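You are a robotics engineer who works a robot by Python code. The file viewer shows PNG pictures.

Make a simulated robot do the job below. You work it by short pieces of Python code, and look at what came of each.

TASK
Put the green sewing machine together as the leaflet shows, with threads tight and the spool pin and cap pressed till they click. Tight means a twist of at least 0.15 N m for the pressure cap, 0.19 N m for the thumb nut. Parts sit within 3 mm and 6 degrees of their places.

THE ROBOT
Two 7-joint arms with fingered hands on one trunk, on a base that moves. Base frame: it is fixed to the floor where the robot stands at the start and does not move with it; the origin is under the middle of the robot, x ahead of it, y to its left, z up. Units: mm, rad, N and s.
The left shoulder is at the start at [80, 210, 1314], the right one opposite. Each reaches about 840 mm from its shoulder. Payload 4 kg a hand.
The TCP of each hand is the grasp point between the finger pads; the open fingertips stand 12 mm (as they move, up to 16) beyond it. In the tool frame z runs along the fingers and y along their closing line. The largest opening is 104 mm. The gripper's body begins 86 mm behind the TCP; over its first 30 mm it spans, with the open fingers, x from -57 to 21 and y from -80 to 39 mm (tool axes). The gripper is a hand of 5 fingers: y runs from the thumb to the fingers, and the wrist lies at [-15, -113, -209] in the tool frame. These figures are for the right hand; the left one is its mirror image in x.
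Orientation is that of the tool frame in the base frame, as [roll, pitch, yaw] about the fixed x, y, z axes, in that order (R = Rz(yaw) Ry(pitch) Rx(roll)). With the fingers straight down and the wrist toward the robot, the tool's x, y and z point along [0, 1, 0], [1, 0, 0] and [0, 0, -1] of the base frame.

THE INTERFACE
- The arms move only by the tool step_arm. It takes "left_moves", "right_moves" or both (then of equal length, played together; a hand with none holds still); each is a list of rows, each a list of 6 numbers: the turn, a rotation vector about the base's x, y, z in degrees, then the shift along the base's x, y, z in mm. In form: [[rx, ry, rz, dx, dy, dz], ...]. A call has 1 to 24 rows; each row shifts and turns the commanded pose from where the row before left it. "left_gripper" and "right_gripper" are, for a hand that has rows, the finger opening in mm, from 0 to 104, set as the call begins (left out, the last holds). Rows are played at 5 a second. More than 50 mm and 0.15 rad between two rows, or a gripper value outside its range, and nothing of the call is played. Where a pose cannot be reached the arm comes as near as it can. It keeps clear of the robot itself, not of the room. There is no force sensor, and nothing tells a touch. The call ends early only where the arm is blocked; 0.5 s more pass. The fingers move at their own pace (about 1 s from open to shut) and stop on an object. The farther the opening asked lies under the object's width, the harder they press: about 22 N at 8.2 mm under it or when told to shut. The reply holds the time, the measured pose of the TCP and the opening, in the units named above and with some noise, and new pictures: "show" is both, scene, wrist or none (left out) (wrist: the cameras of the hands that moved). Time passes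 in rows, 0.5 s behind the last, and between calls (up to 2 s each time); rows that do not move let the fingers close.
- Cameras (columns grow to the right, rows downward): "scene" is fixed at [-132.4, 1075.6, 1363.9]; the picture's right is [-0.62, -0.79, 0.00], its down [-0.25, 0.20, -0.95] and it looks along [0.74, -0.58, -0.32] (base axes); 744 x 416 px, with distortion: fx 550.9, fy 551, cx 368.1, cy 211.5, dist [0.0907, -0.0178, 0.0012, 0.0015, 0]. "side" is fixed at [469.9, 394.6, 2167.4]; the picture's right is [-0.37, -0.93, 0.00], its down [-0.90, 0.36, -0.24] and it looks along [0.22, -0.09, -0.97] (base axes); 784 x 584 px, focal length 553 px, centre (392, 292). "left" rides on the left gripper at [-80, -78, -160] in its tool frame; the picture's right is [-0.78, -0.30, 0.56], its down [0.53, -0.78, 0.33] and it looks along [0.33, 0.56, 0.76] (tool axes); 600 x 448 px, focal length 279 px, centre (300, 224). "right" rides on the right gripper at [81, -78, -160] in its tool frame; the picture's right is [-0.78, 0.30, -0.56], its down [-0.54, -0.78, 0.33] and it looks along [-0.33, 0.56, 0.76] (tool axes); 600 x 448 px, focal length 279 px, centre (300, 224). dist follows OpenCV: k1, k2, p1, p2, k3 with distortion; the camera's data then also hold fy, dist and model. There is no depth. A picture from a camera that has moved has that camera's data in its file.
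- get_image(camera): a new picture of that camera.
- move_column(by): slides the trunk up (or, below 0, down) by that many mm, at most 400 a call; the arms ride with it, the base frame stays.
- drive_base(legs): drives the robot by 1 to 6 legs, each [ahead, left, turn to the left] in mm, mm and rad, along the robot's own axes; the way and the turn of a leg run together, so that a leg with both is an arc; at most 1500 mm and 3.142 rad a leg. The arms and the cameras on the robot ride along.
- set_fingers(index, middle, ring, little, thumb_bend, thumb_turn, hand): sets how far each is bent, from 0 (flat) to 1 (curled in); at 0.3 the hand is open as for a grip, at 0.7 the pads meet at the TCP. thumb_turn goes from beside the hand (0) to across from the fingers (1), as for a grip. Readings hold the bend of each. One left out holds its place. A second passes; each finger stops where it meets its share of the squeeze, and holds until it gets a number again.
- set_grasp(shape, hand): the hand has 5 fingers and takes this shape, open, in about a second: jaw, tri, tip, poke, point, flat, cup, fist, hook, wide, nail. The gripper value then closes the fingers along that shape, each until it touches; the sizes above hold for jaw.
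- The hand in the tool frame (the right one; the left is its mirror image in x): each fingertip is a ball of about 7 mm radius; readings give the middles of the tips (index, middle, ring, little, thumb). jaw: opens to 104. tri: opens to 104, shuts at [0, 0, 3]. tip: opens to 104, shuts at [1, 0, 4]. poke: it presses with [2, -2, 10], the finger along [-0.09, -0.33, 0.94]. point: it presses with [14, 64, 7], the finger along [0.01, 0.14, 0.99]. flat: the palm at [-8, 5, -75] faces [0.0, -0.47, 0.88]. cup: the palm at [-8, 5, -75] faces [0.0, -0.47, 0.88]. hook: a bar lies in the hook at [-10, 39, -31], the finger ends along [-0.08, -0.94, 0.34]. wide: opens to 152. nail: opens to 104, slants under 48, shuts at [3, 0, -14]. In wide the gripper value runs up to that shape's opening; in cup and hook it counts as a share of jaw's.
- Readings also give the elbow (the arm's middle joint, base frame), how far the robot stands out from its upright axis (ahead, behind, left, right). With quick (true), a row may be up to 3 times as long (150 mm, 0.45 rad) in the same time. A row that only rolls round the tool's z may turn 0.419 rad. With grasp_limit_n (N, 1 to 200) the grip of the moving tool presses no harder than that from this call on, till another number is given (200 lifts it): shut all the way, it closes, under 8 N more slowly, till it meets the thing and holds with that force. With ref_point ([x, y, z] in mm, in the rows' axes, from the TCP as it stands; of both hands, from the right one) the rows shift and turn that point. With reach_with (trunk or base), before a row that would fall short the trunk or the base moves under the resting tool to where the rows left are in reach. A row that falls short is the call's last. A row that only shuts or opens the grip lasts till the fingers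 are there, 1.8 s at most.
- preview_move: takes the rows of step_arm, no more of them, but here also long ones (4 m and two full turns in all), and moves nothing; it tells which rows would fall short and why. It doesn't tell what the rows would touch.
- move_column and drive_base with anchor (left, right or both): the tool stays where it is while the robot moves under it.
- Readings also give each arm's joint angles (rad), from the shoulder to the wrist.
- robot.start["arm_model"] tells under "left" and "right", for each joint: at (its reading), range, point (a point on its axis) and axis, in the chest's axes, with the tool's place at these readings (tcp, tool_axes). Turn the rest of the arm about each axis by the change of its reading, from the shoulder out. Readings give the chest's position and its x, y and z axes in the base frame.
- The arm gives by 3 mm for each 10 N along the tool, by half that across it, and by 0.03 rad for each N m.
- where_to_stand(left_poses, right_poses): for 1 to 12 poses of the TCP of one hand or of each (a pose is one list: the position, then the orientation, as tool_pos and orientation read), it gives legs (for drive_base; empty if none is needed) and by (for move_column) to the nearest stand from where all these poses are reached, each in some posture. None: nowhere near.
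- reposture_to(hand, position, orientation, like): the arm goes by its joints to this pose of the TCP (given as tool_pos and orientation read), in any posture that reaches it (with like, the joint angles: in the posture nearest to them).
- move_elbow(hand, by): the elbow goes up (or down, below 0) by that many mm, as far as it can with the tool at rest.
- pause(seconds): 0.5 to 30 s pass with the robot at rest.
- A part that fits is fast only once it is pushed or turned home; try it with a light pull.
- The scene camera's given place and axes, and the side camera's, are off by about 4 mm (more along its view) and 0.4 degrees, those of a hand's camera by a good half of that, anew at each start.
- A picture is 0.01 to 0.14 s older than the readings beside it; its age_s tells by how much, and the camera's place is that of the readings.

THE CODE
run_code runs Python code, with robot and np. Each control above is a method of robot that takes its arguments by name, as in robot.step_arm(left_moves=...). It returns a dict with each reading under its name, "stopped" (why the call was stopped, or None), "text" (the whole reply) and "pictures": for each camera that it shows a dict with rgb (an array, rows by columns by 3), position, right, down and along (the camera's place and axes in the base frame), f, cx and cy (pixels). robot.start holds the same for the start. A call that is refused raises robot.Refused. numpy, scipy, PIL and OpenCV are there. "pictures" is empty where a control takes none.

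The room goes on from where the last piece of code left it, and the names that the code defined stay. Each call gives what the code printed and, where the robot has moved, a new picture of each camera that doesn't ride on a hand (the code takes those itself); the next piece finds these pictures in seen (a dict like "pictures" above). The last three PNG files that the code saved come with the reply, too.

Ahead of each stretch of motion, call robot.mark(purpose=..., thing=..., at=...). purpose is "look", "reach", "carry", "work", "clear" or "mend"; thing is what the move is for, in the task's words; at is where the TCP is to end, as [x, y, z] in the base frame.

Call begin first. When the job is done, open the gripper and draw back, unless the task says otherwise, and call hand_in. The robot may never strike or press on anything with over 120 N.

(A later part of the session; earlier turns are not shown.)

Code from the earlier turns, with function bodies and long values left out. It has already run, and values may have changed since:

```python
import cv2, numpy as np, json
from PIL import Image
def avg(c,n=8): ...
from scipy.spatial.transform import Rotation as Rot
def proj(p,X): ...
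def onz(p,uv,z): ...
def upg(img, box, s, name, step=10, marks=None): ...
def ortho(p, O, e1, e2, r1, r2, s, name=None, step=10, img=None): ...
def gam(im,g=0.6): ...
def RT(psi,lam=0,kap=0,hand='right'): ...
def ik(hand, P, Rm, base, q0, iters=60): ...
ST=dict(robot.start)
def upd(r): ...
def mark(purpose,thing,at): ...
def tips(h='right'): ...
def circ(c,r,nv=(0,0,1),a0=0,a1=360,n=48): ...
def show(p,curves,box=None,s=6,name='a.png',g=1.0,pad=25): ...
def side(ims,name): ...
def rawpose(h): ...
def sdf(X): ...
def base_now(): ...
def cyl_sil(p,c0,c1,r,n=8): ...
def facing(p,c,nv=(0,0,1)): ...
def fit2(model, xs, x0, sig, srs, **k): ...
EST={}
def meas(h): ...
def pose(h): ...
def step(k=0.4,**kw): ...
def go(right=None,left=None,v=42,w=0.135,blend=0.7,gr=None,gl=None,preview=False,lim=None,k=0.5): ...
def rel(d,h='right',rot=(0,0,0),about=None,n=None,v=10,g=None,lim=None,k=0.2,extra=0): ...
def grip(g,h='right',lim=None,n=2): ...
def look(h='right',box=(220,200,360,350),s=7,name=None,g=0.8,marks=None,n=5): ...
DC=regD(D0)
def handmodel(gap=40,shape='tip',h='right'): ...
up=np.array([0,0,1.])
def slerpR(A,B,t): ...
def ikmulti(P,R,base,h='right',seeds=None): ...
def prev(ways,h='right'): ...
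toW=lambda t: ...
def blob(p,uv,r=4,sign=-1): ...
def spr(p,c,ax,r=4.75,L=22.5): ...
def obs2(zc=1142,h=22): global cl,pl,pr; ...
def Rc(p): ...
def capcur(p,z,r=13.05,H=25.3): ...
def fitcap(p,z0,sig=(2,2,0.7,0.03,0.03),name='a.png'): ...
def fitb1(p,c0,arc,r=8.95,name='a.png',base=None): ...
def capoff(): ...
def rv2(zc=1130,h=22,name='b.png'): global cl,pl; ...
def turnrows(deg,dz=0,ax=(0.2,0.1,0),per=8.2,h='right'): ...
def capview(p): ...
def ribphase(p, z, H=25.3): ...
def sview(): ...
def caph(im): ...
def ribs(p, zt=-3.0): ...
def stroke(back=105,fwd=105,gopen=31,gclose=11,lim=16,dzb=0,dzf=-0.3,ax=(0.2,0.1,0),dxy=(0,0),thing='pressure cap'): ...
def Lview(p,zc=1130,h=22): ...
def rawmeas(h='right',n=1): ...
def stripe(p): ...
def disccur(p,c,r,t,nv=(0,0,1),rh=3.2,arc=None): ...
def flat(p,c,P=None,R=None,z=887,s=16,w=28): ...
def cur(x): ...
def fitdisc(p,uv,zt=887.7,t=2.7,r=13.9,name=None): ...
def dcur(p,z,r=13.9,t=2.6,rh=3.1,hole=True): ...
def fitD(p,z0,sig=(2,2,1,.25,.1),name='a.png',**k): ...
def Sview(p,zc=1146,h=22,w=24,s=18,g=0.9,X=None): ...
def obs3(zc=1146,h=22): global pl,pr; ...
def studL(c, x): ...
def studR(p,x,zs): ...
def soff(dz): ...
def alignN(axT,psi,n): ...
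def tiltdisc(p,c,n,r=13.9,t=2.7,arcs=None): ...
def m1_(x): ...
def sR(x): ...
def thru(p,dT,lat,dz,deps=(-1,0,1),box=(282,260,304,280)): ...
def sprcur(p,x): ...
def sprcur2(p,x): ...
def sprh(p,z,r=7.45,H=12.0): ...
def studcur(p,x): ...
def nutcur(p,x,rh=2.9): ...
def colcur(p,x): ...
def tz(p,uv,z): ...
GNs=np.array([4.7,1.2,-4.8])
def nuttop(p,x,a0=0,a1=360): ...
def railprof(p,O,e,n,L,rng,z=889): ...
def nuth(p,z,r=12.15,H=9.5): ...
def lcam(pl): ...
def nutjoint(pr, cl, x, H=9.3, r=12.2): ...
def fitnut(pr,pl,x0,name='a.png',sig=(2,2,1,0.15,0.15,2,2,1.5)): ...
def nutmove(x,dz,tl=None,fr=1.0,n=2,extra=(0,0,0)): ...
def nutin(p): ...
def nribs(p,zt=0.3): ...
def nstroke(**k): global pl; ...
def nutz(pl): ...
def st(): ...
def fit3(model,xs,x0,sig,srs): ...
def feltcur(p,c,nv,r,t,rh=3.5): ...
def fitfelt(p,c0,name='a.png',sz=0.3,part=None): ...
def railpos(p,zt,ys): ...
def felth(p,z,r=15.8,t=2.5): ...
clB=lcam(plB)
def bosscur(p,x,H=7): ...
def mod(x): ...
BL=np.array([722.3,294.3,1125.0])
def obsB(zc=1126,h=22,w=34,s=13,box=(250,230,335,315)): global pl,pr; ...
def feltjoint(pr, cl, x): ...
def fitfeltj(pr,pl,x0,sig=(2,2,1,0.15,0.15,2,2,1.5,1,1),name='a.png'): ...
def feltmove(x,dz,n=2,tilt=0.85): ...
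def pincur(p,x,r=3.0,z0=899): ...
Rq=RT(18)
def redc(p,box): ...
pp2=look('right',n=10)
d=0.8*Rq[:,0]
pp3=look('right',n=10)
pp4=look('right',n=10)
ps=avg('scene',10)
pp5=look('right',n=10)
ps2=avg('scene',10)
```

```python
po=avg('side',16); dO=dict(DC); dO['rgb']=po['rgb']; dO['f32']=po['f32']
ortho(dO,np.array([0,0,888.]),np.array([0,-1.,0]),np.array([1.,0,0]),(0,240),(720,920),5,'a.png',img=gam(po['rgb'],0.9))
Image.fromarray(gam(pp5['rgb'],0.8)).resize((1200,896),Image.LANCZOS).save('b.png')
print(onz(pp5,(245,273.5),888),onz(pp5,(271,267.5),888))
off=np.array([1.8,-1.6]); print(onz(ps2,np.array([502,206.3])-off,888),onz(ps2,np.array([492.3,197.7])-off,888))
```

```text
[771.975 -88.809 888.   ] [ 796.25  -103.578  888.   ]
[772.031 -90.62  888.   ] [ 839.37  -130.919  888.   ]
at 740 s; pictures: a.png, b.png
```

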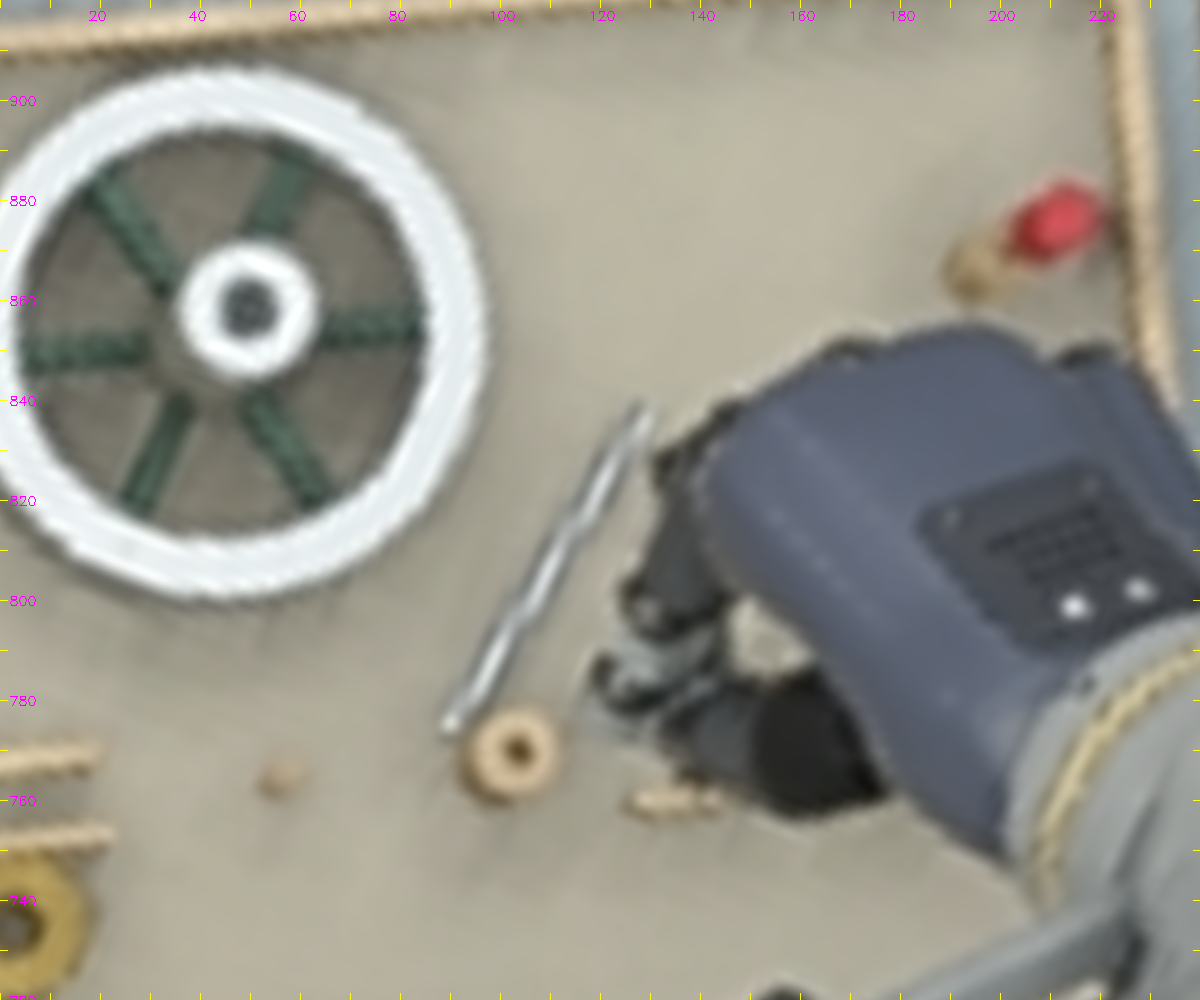

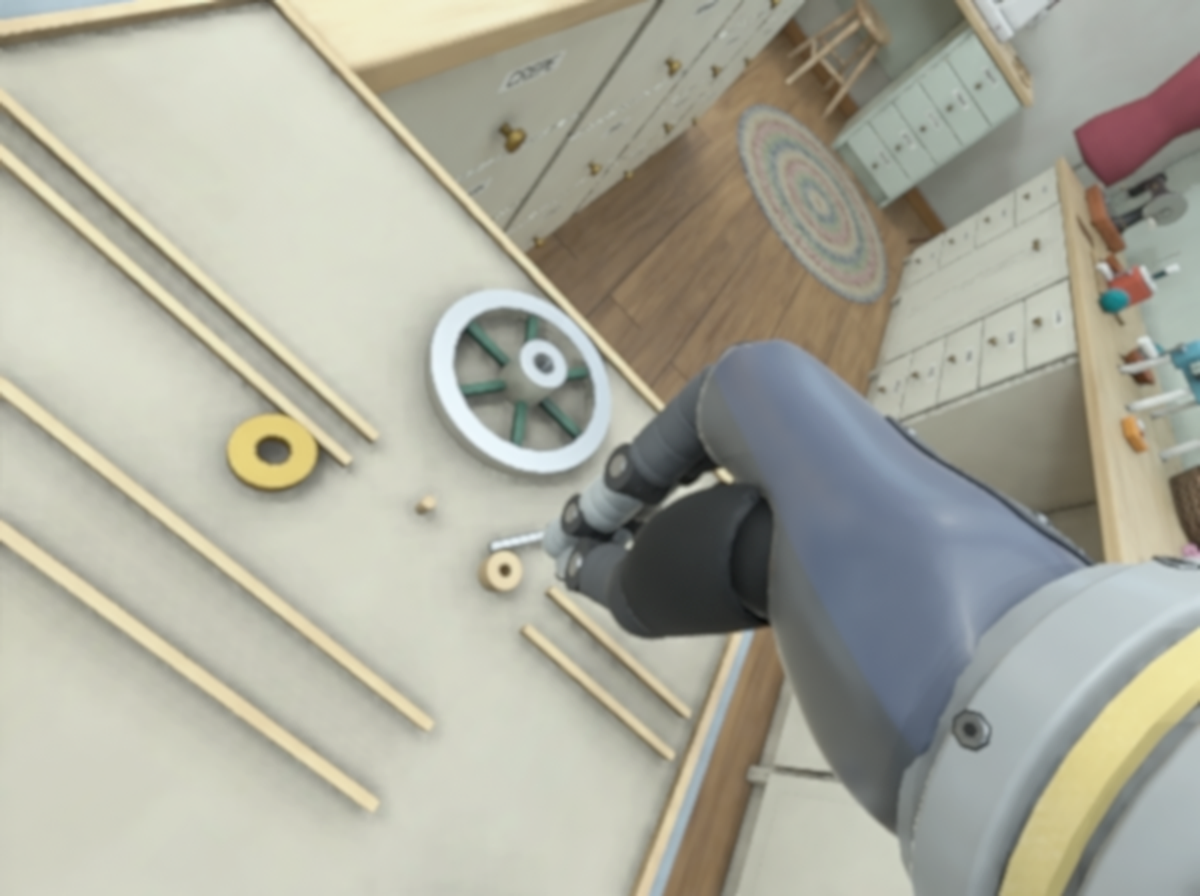

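```python
def RB(head,pitch=0):
    # tool x straight down, fingers along the heading
    h=np.radians(head); z=np.array([np.cos(h),np.sin(h),0]); x=np.array([0,0,-1.]); return np.c_[x,np.cross(z,x),z]
def RA(head):
    h=np.radians(head); z=np.array([np.cos(h),np.sin(h),0]); x=np.array([0,0,1.]); return np.c_[x,np.cross(z,x),z]
b=base_now(); print(b,ST['right_joint angles'])
Pk=np.array([828.4,-122.9,888.])-RT(40)@GNs
qk,e,el=ik('right',Pk,RT(40),b,ST['right_joint angles'],200); print('pick',qk.round(2),round(e,4),el.round())
prev([(Pk+40*up,RT(40)),(Pk,RT(40))])
for head in (-50,-30,-10,10,30,50):
    R=RB(head); P=np.array([722,294,1195.])-R@np.array([4.7,0,-7])
    q=qk.copy(); worst=0
    for t in np.linspace(0,1,25):
        q,e,el=ik('right',Pk+100*up+(P-Pk-100*up)*t,slerpR(RT(40),R,t),b,q,60); worst=max(worst,e)
    print('B',head,q.round(2),round(worst,4),el.round(),(P+R@[-15,-113,-209]).round(),(P+R@[81,-78,-160]).round())
```

```text
(174.3, 253.1, 0.007, 1313.6) [1.11, 1.244, -1.621, 1.243, 1.403, -0.784, -0.211]
pick [ 0.5   1.18 -1.26  0.04  1.94 -1.02 -1.47] 0.0054 [ 490. -104. 1196.]
every row is in reach
right 
B -50 [-0.24  1.57 -1.94  1.43  0.18 -1.87  0.38] 0.0002 [ 552.   99. 1322.] [ 506.  376. 1215.] [ 564.  361. 1119.]
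B -30 [ 0.06  1.4  -1.8   1.73 -0.2  -1.59  0.2 ] 0.0001 [ 551.    8. 1270.] [ 491.  297. 1215.] [ 550.  303. 1119.]
B -10 [ 0.42  1.08 -1.62  1.89 -0.41 -1.   -0.13] 0.0001 [ 491.  -80. 1173.] [ 503.  218. 1215.] [ 558.  244. 1119.]
B 10 [ 0.67  0.89 -1.48  1.89  0.1  -0.38 -0.78] 0.0001 [ 427. -115. 1124.] [ 543.  148. 1215.] [ 585.  191. 1119.]
B 30 [ 0.71  0.85 -1.28  1.7   1.79 -0.49 -2.45] 0.0001 [ 413. -114. 1112.] [ 604.   95. 1215.] [ 628.  150. 1119.]
B 50 [ 0.55  0.87 -1.01  1.39  2.13 -1.03 -2.8 ] 0.0001 [ 440.  -85. 1114.] [ 679.   67. 1215.] [ 683.  127. 1119.]
at 742 s; pictures: scene, side
```

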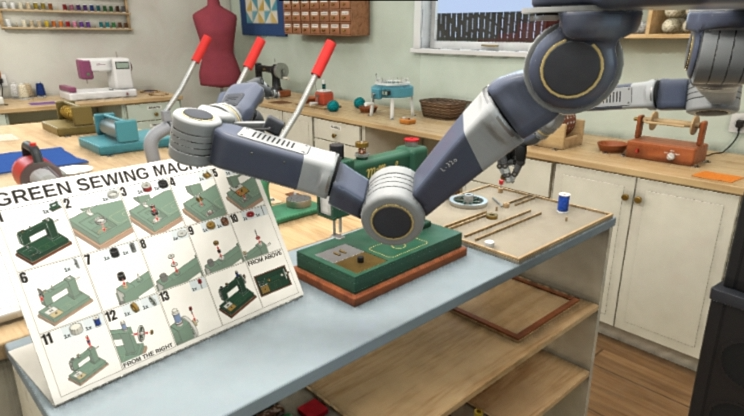

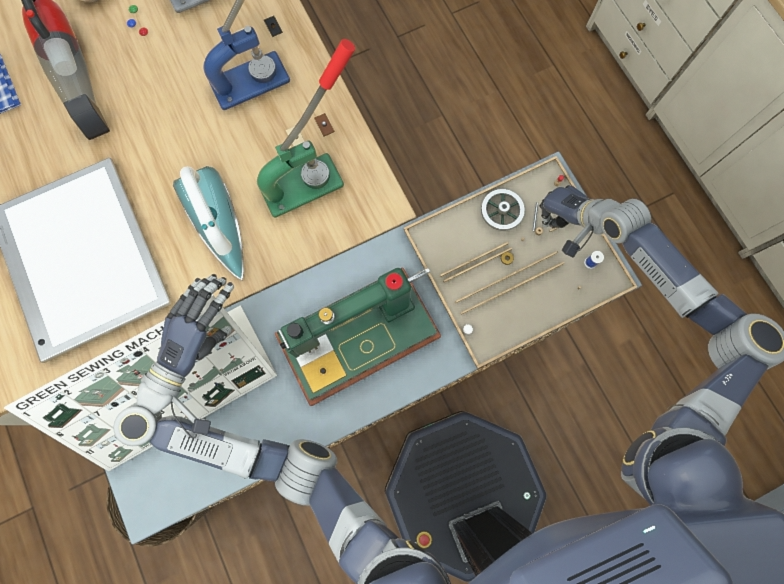

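```python
b2=(174.3,153.1,0.007,1313.6)
qk,e,el=ik('right',Pk,RT(40),b2,ST['right_joint angles'],200); print('pick',qk.round(2),round(e,4),el.round())
for head in (-20,-5,10,25):
    R=RB(head); P=np.array([722,294,1195.])-R@np.array([4.7,0,-7])
    q=qk.copy(); worst=0
    for t in np.linspace(0,1,25):
        q,e,el=ik('right',Pk+100*up+(P-Pk-100*up)*t,slerpR(RT(40),R,t),b2,q,60); worst=max(worst,e)
    print('B',head,q.round(2),round(worst,4),el.round(),(P+R@[-15,-113,-209]).round(),(P+R@[81,-78,-160]).round())
for nm,P,R in (('press',[722,294,1195],RT(18)),('spool',[649,-185,925],RT(18)),('cap',[610,158,885],RT(18)),('wheel',[850,-41,908],RT(0)),('cotter',[865,-196,922],RT(7)),('cot in',[729,215,1095],RT(7))):
    q,e,el=ikmulti(np.array(P,float),R,b2); print(nm,q.round(2),round(e,4))
Pl,Rl=rawpose('left'); print('left',Pl.round(),ST['left_elbow'],(Pl+Rl@[15,-113,-209]).round(),(Pl+tips('left')@Rl.T).round())
hm=np.vstack(list(handmodel(100,'jaw','left').values())); X=Pl+hm[:,:3]@Rl.T
for dy in (0,-50,-100):
    dd=sdf(X+[0,dy,0]); print(dy,{k:round((v-hm[:,3]).min()) for k,v in dd.items() if (v-hm[:,3]).min()<70})
c=dict(clB); c['position']=c['position']+[0,-100,0]; print(proj(c,[BL,BL+70*up,BL+90*up]))
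```

```text
pick [ 0.61  1.11 -1.42  0.56  1.76 -0.83 -1.02] 0.0 [ 465. -224. 1178.]
B -20 [-0.16  1.48 -1.84  1.53 -0.12 -1.43  0.27] 0.0001 [ 555.  -27. 1293.] [ 494.  257. 1215.] [ 552.  273. 1119.]
B -5 [ 0.09  1.31 -1.7   1.67 -0.33 -1.06  0.11] 0.0001 [ 544.  -99. 1239.] [ 511.  199. 1215.] [ 563.  230. 1119.]
B 10 [ 0.29  1.08 -1.51  1.7  -0.31 -0.57 -0.21] 0.0001 [ 505. -148. 1172.] [ 543.  148. 1215.] [ 585.  191. 1119.]
B 25 [ 0.4   1.1  -1.49  1.64  0.25 -0.15 -0.72] 0.0001 [ 494. -178. 1176.] [ 587.  106. 1215.] [ 616.  159. 1119.]
press [-0.1   1.75 -1.5   1.16  1.17 -1.34  0.99] 0.0
spool [ 0.44  0.27  0.14  1.62  0.45 -1.47 -0.84] 0.0
cap [ 0.56  0.7  -1.74  1.68  0.15 -1.16  1.02] 0.0
wheel [ 0.34  0.8  -0.74  0.93  0.33 -0.96  0.29] 0.0
cotter [ 0.68  1.2  -1.53  0.64  1.43 -0.67 -0.19] 0.0
cot in [ 0.11  1.45 -1.47  1.39  0.84 -1.39  1.18] 0.0
left [ 769.  600. 1189.] [447.2, 571.6, 1112.8] [ 630.  792. 1210.] [[ 790.  572. 1236.]
 [ 805.  581. 1235.]
 [ 816.  595. 1236.]
 [ 817.  619. 1242.]
 [ 745.  620. 1139.]]
0 {'leaflet': 52}
-50 {'head': 44, 'rails': 47, 'pcap': 59, 'bush': 63}
-100 {'head': 22, 'arm': 44, 'rails': 36, 'pcap': 22, 'bush': 28, 'discs': 69}
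[[526.737 217.622]
 [490.801 151.159]
 [480.538 132.178]]
at 742 s; pictures: none, as the robot has not moved
```

```python
mark('mend','spool pin',pose('right')[0])
r=upd(robot.drive_base(legs=[[0,-85,0]],anchor='right'))
print(r['text'][:700])
print(base_now())
for h in ('left','right'):
    ms=[meas(h) for i in range(5)]; EST[h]=(np.mean([m[0] for m in ms],0),Rot.from_matrix([m[1] for m in ms]).mean().as_matrix()); print(h,EST[h][0].round(1))
pl=avg('left',8); Image.fromarray(pl['rgb']).resize((1200,896),Image.LANCZOS).save('a.png')
```

```text
clock: 744.1
left_tool_pos: [769.1, 514.3, 1189.3]
left_orientation: [2.162, 0.103, 0.701]
left_finger_gap: 103.8
left_shape: jaw
left_bend: [0.3, 0.3, 0.3, 0.3, 0.3, 0.97]
left_fingertips: [[-6.7, 57.9, 3.0], [10.6, 59.5, 4.1], [28.1, 59.9, -0.3], [43.6, 56.8, -19.0], [0.1, -59.6, 2.4]]
left_joint angles: [0.543, 0.894, 0.372, 1.002, 1.374, -1.714, -1.18]
left_elbow: [449.8, 482.8, 1109.8]
right_tool_pos: [760.7, -102.1, 968.8]
right_orientation: [-3.138, 0.0, 1.888]
right_finger_gap: 0.1
right_shape: tri
right_bend: [0.71, 0.71, 0.97, 0.98, 0.7, 1.0]
right_fingertips: [[7.7, -0.2, 3.0], [-8.8, 1.3, 2.7], [-25.3, -7.8, -57.9], [-35.6, -8.3, -63.2], [-0.4, -3.8, 3.1]]
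right_joint angles: [1.
(175.5, 165.6, 0.004, 1313.4)
left [ 768.6  514.3 1190.1]
right [ 761.3 -102.8  967.9]
at 745 s; pictures: scene, side, a.png
```

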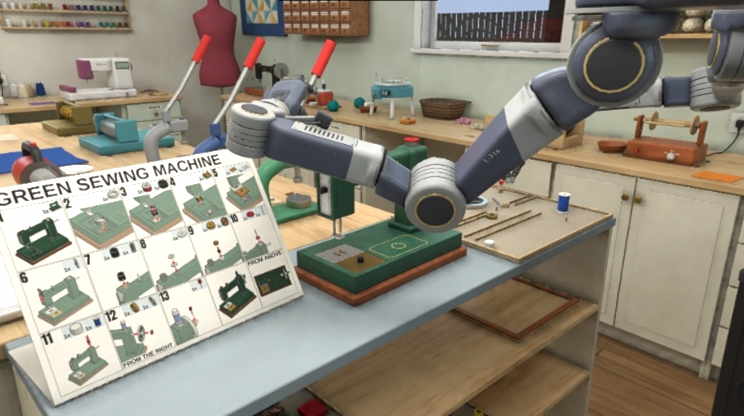

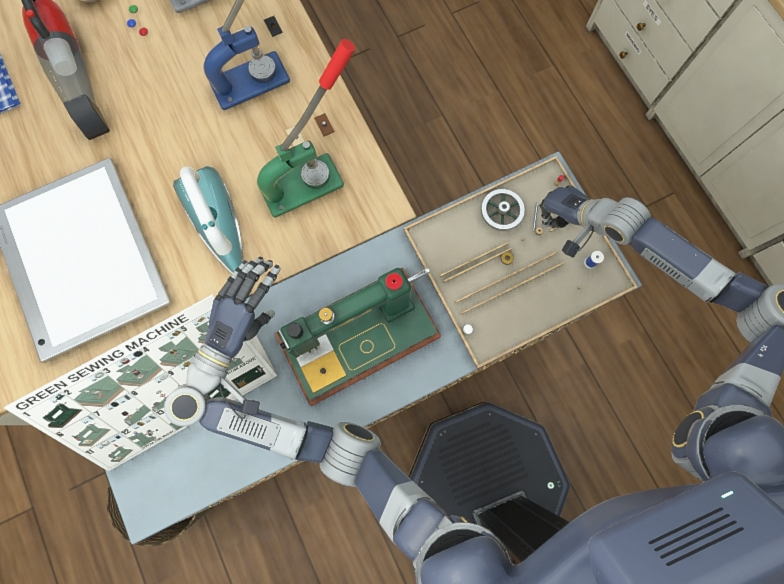

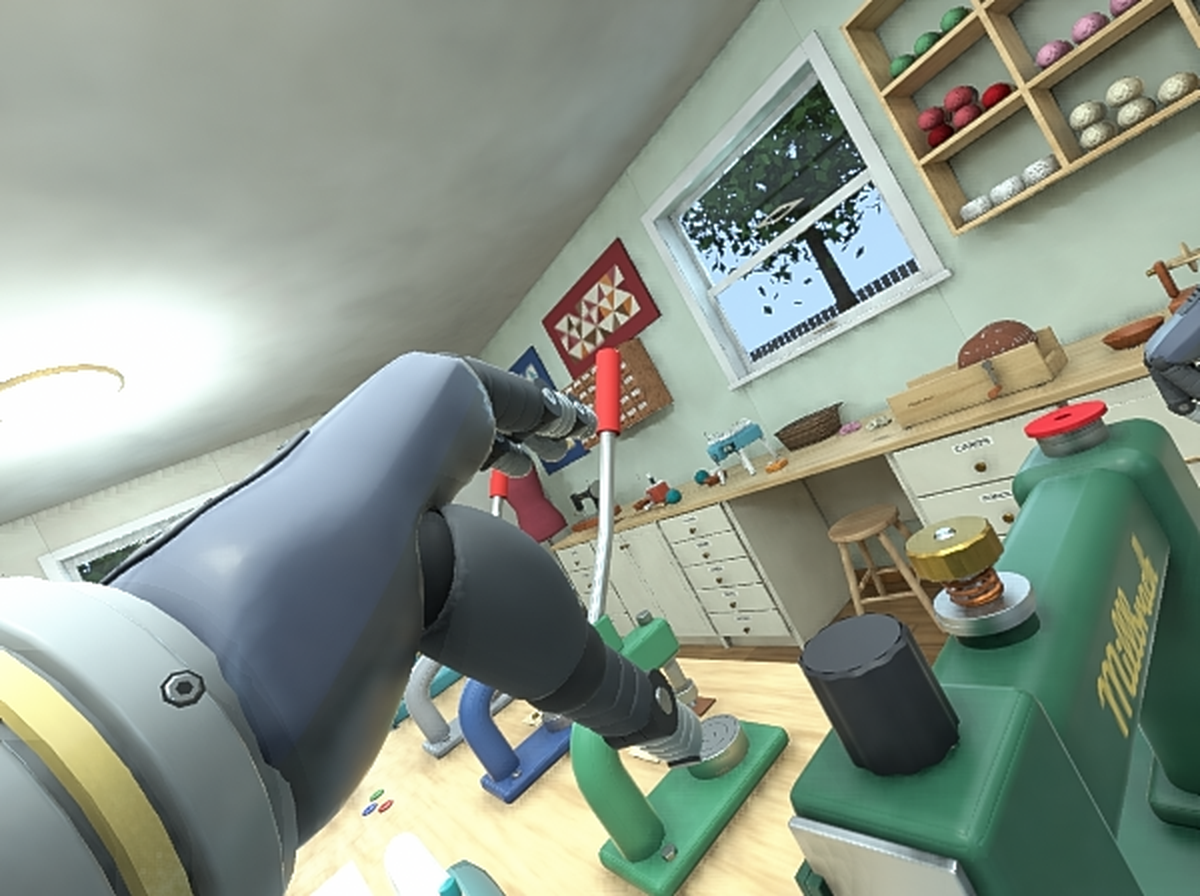

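```python
Rn=RT(40); GNp=np.array([4.9,0.9,-4.8]); PP=np.array([826.5,-122.2,887.5]); Pn=PP-Rn@GNp
mark('mend','spool pin',Pn)
r=upd(robot.set_grasp(shape='nail',hand='right'))
P0,R0=pose('right')
go(right=[((P0+Pn)/2+[0,0,28],slerpR(R0,Rn,0.6),20),(Pn+48*up,Rn,16),(Pn+30*up,Rn,10)],gr=15,lim=200,k=0.3); st()
pq1=look('right',n=10); upg(gam(pq1['rgb'],0.9),(170,170,350,340),6,'a.png')
```

```text
right n 8 at [ 828.8 -127.7  912.3] err [-0.2 -1.1 -0.4] [-0.06  0.    0.15] gap 15.5 q [ 0.68  1.14 -1.4   0.67  1.7  -0.89 -0.95] elb [ 453. -229. 1186.]
dev [-0.1 -0.8 -0.3] rdev [-0.04  0.    0.1 ] gap 15.5 [[3.3, 13.9, -14.2], [-8.3, -4.4, -47.3], [2.1, -15.2, -14.6]]
at 748 s; pictures: scene, side, a.png
```

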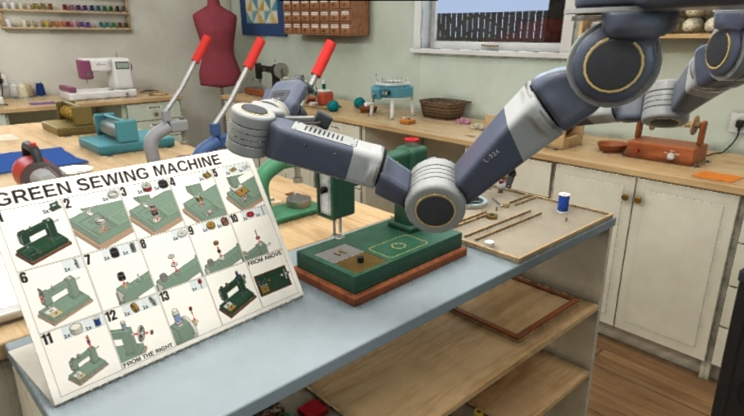

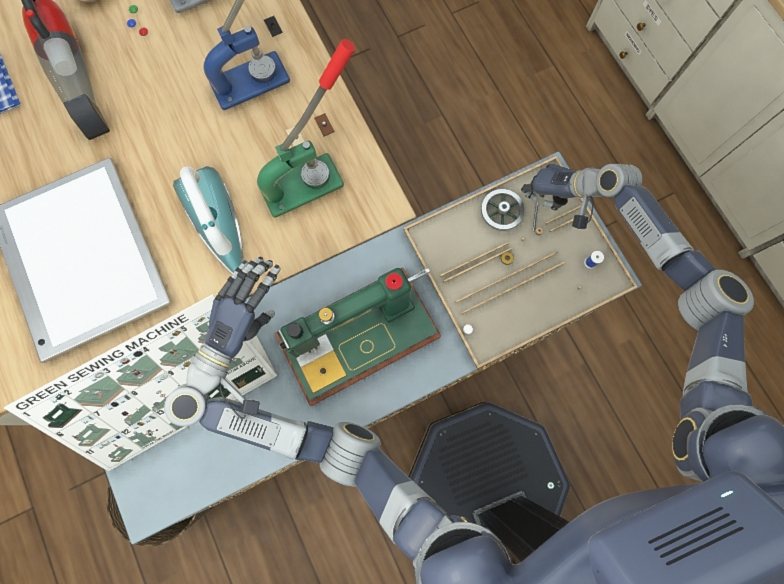

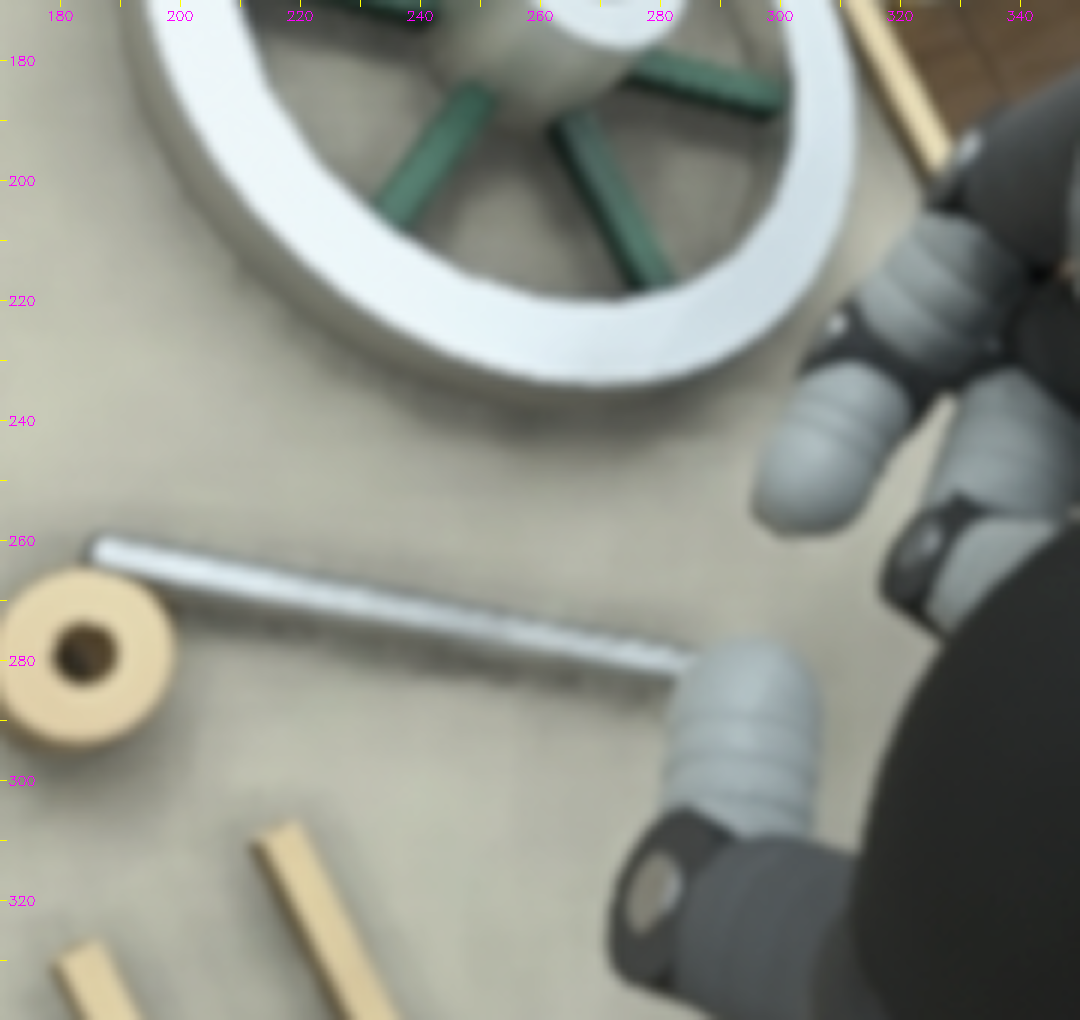

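```python
zf=887.3
A=onz(pq1,(184.5,262.6),zf+3); Bq=onz(pq1,(280,281.2),zf+3); u=(Bq-A)/np.linalg.norm(Bq-A); print(A,Bq,np.degrees(np.arctan2(u[1],u[0])))
def lp(x):
    a=np.r_[x[:2],zf+3]; uu=np.array([np.cos(x[2]),np.sin(x[2]),0]); return a,uu
x0=np.r_[A[:2],np.arctan2(u[1],u[0])]
def whl(p,x):
    c=np.r_[x[:2],x[2]]; f=facing(p,c)
    return [circ(c,x[3],(0,0,1),f-60,f+100,40),circ(c,x[4],(0,0,1),f-60,f+100,30)]
w0=[848.5,-40.5,zf+12,52.5,42.5]
xw=fit2(lambda x:[(pq1,e) for e in whl(pq1,x)],w0,w0,[3,3,0.3,1,2],(3,2,1.2)); print(xw.round(1),fit2.info)
hc=onz(pq1,(184,279),zf+13); print('holder',hc)
show(pq1,whl(pq1,xw)+cyl_sil(pq1,A,A+76*u,3,20),box=(170,150,340,300),s=6,name='a.png')
for uu in (60,63,66):
  for psi in (36,40,44,48):
    R=RT(psi); P=A+uu*u; out=[]
    s=14.0+16.5; an=np.radians(np.arange(-90,91,15))
    pts=np.array([P+R[:,1]*(s+7*np.cos(a))+R[:,0]*(-2.5+xx) for a in an for xx in (-7.5,0,7.5)])
    print(uu,psi,round((np.linalg.norm(pts[:,:2]-xw[:2],axis=1)-xw[3]).min(),1),end=' | ')
  print()
```

```text
[770.487 -90.411 890.3  ] [ 829.501 -127.143  890.3  ] -31.89905408556869
[846.5 -42.7 899.2  51.5  40.6] (70, 0.08)
holder [ 763.985 -100.842  900.3  ]
60 36 1.9 | 60 40 0.0 | 60 44 -1.7 | 60 48 -3.1 | 
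63 36 3.7 | 63 40 1.7 | 63 44 -0.1 | 63 48 -1.7 | 
66 36 5.5 | 66 40 3.5 | 66 44 1.6 | 66 48 -0.1 |
at 748 s; pictures: a.png
```

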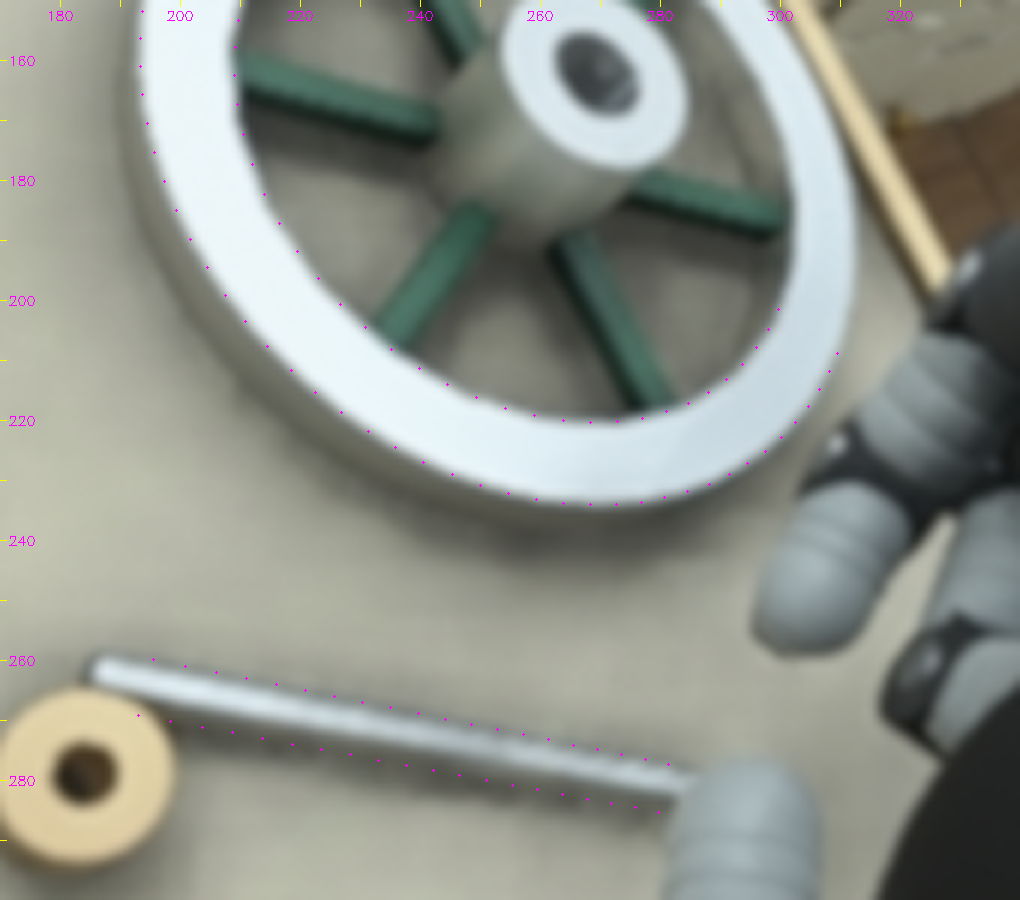

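```python
Rn=RT(38); PP=A+63*u; PP[2]=zf; GNp=np.array([4.9,0.6,-4.8]); Pn=PP-Rn@GNp
go(right=[(Pn+15*up,Rn,10),(Pn+0.5*up,Rn,5)],k=0.0); st()
pq2=look('right',n=10); upg(gam(pq2['rgb'],0.9),(180,190,350,330),6,'a.png',marks=proj(pq2,[A+k*u for k in (0,20,40,55,63,76)]))
```

```text
right n 6 at [ 825.6 -127.4  883.3] err [-0.9  0.6  0.3] [ 0.06  0.18 -0.13] gap 15.4 q [ 0.66  1.1  -1.42  0.62  1.72 -0.82 -0.96] elb [ 452. -221. 1174.]
dev [-0.9  0.6  0.3] rdev [ 0.06  0.18 -0.13] gap 15.4 [[3.1, 14.7, -14.8], [-8.3, -4.4, -47.3], [1.7, -16.6, -15.8]]
at 749 s; pictures: scene, side, a.png
```

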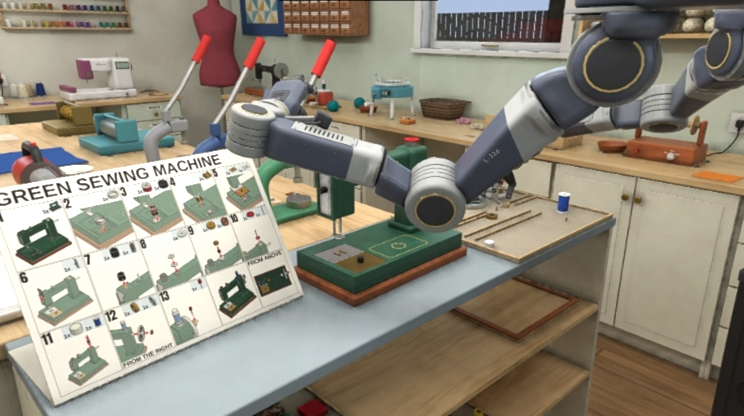

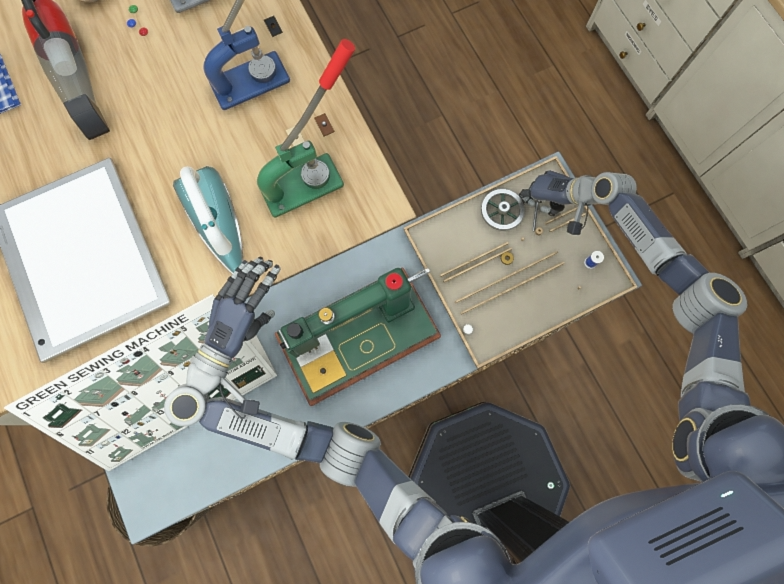

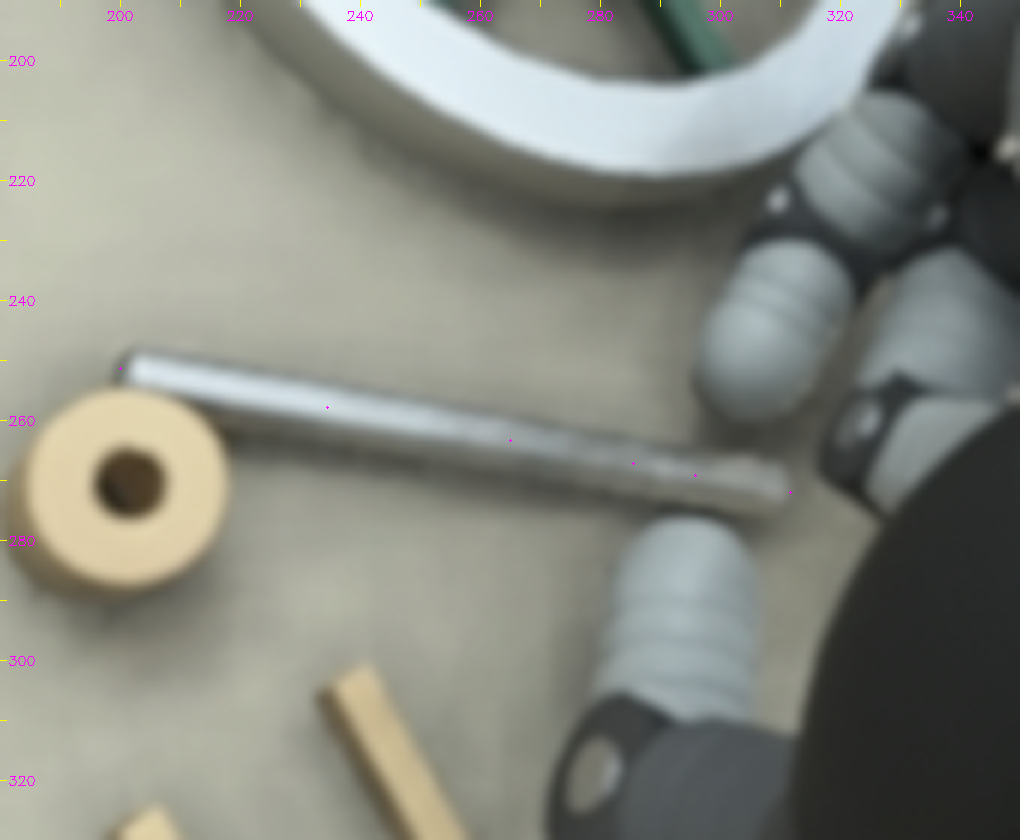

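```python
rel([0,0,-1.6],n=1,k=0); st()
r=grip(0,lim=6,n=5); st()
pq3=look('right',n=10); upg(gam(pq3['rgb'],0.9),(180,190,350,330),6,'a.png')
```

```text
est [ 826.5 -127.9  881.4] dev [0.  1.1 0.3] [ 0.03  0.25 -0.16] gap 15.4
dev [0.  1.1 0.3] rdev [ 0.03  0.25 -0.16] gap 15.4 [[3.1, 14.7, -14.8], [-8.3, -4.4, -47.3], [1.7, -16.6, -15.8]]
gap 1.6 tips [4.1, 6.0, -14.4] [2.9, -10.6, -14.7] dev [0.1 0.8 0.7]
dev [0.1 0.8 0.7] rdev [-0.02  0.21 -0.16] gap 1.6 [[4.1, 6.0, -14.4], [-7.5, -2.9, -56.0], [2.9, -10.6, -14.7]]
at 752 s; pictures: scene, side, a.png
```

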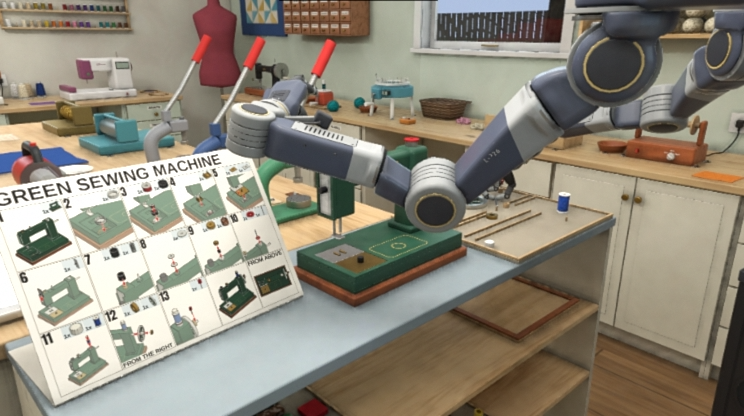

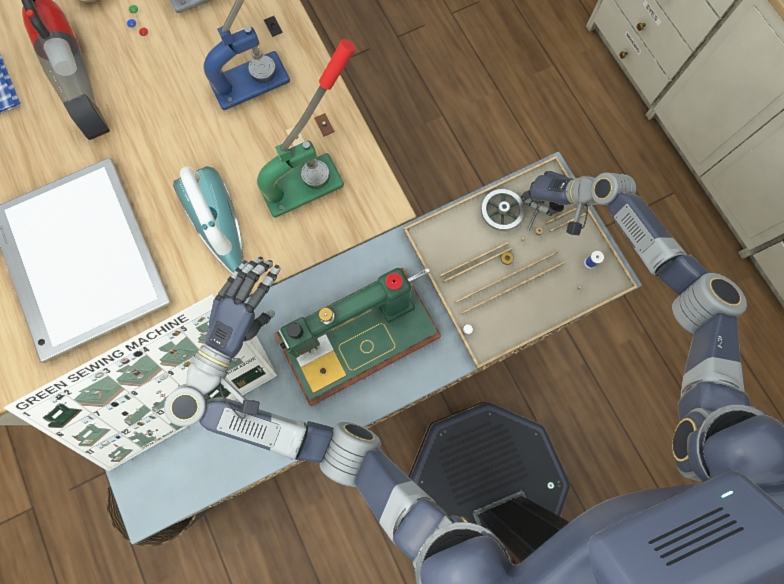

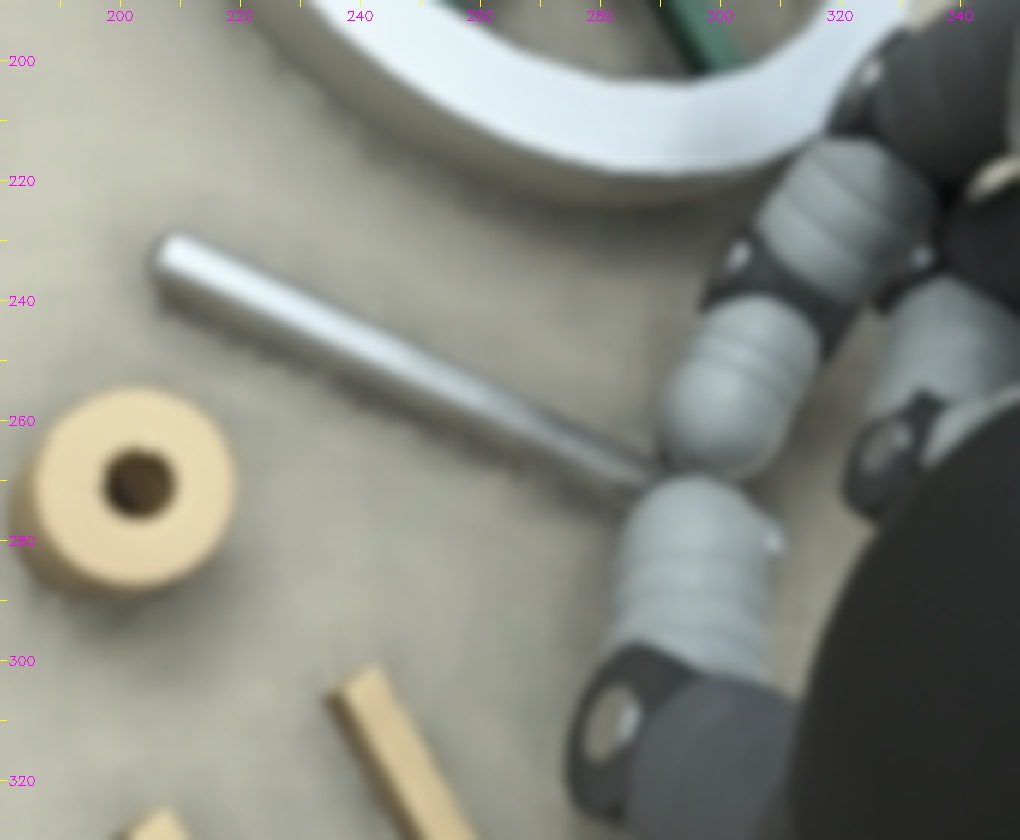

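```python
rel([0,0,-2.5],n=1,k=0,extra=2); st()
pq4=look('right',n=10); side([upg(gam(p['rgb'],0.9),(195,215,335,305),6,None) for p in (pq3,pq4)],'a.png')
print(blob(pq2,(202,270.5),7),blob(pq3,(203.5,270.5),7),blob(pq4,(204,270),7))
```

```text
est [ 826.5 -127.9  878.9] dev [0.2 0.8 2.8] [ 0.02  0.12 -0.17] gap 2.0
dev [0.2 0.8 2.8] rdev [ 0.02  0.12 -0.17] gap 2.0 [[4.1, 6.0, -14.4], [-8.0, -2.5, -59.4], [2.9, -10.6, -14.7]]
[201.489 270.764] [202.913 270.859] [202.854 270.825]
at 753 s; pictures: scene, side, a.png
```

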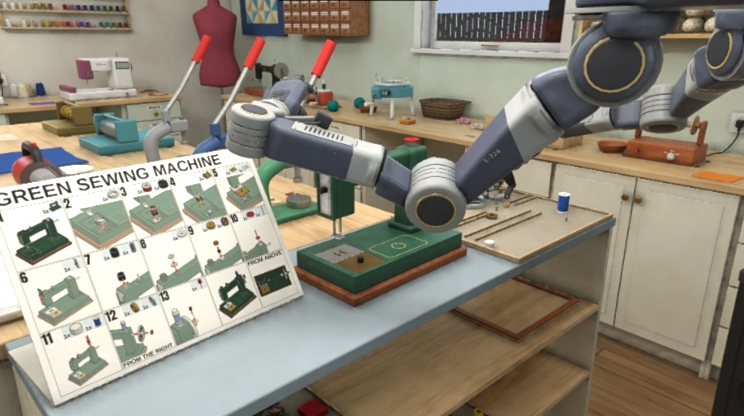

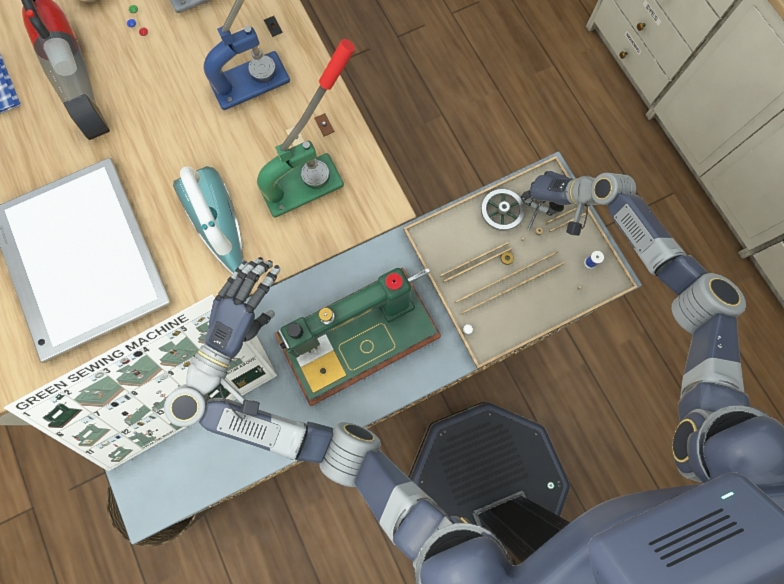

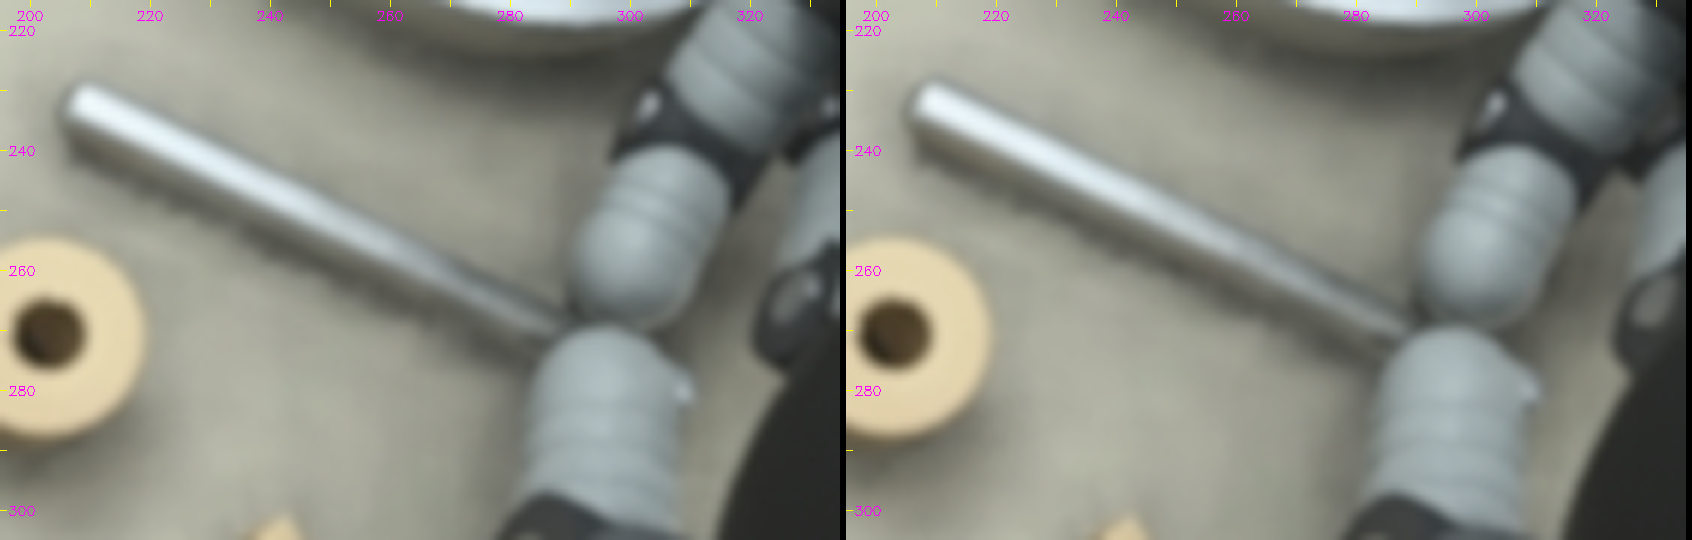

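```python
mark('carry','spool pin',[722,294,1185])
rel([0,0,17],n=3,k=0.1); st()
pq5=look('right',n=10)
upd(robot.pause(seconds=2)); st()
pq6=look('right',n=10); side([upg(gam(p['rgb'],0.9),(190,210,335,305),6,None) for p in (pq5,pq6)],'a.png')
```

```text
est [ 826.4 -128.   895.9] dev [-1.2 -0.2  0.2] [-0.01  0.19 -0.18] gap 1.2
dev [-1.1 -0.2  0.2] rdev [-0.01  0.17 -0.16] gap 1.2 [[4.1, 6.0, -14.4], [-8.0, -2.5, -59.4], [2.9, -10.6, -14.7]]
dev [-1.2 -0.1  0.3] rdev [ 0.    0.17 -0.16] gap 1.2 [[4.1, 6.0, -14.4], [-8.0, -2.5, -59.4], [2.9, -10.6, -14.7]]
at 756 s; pictures: scene, side, a.png
```

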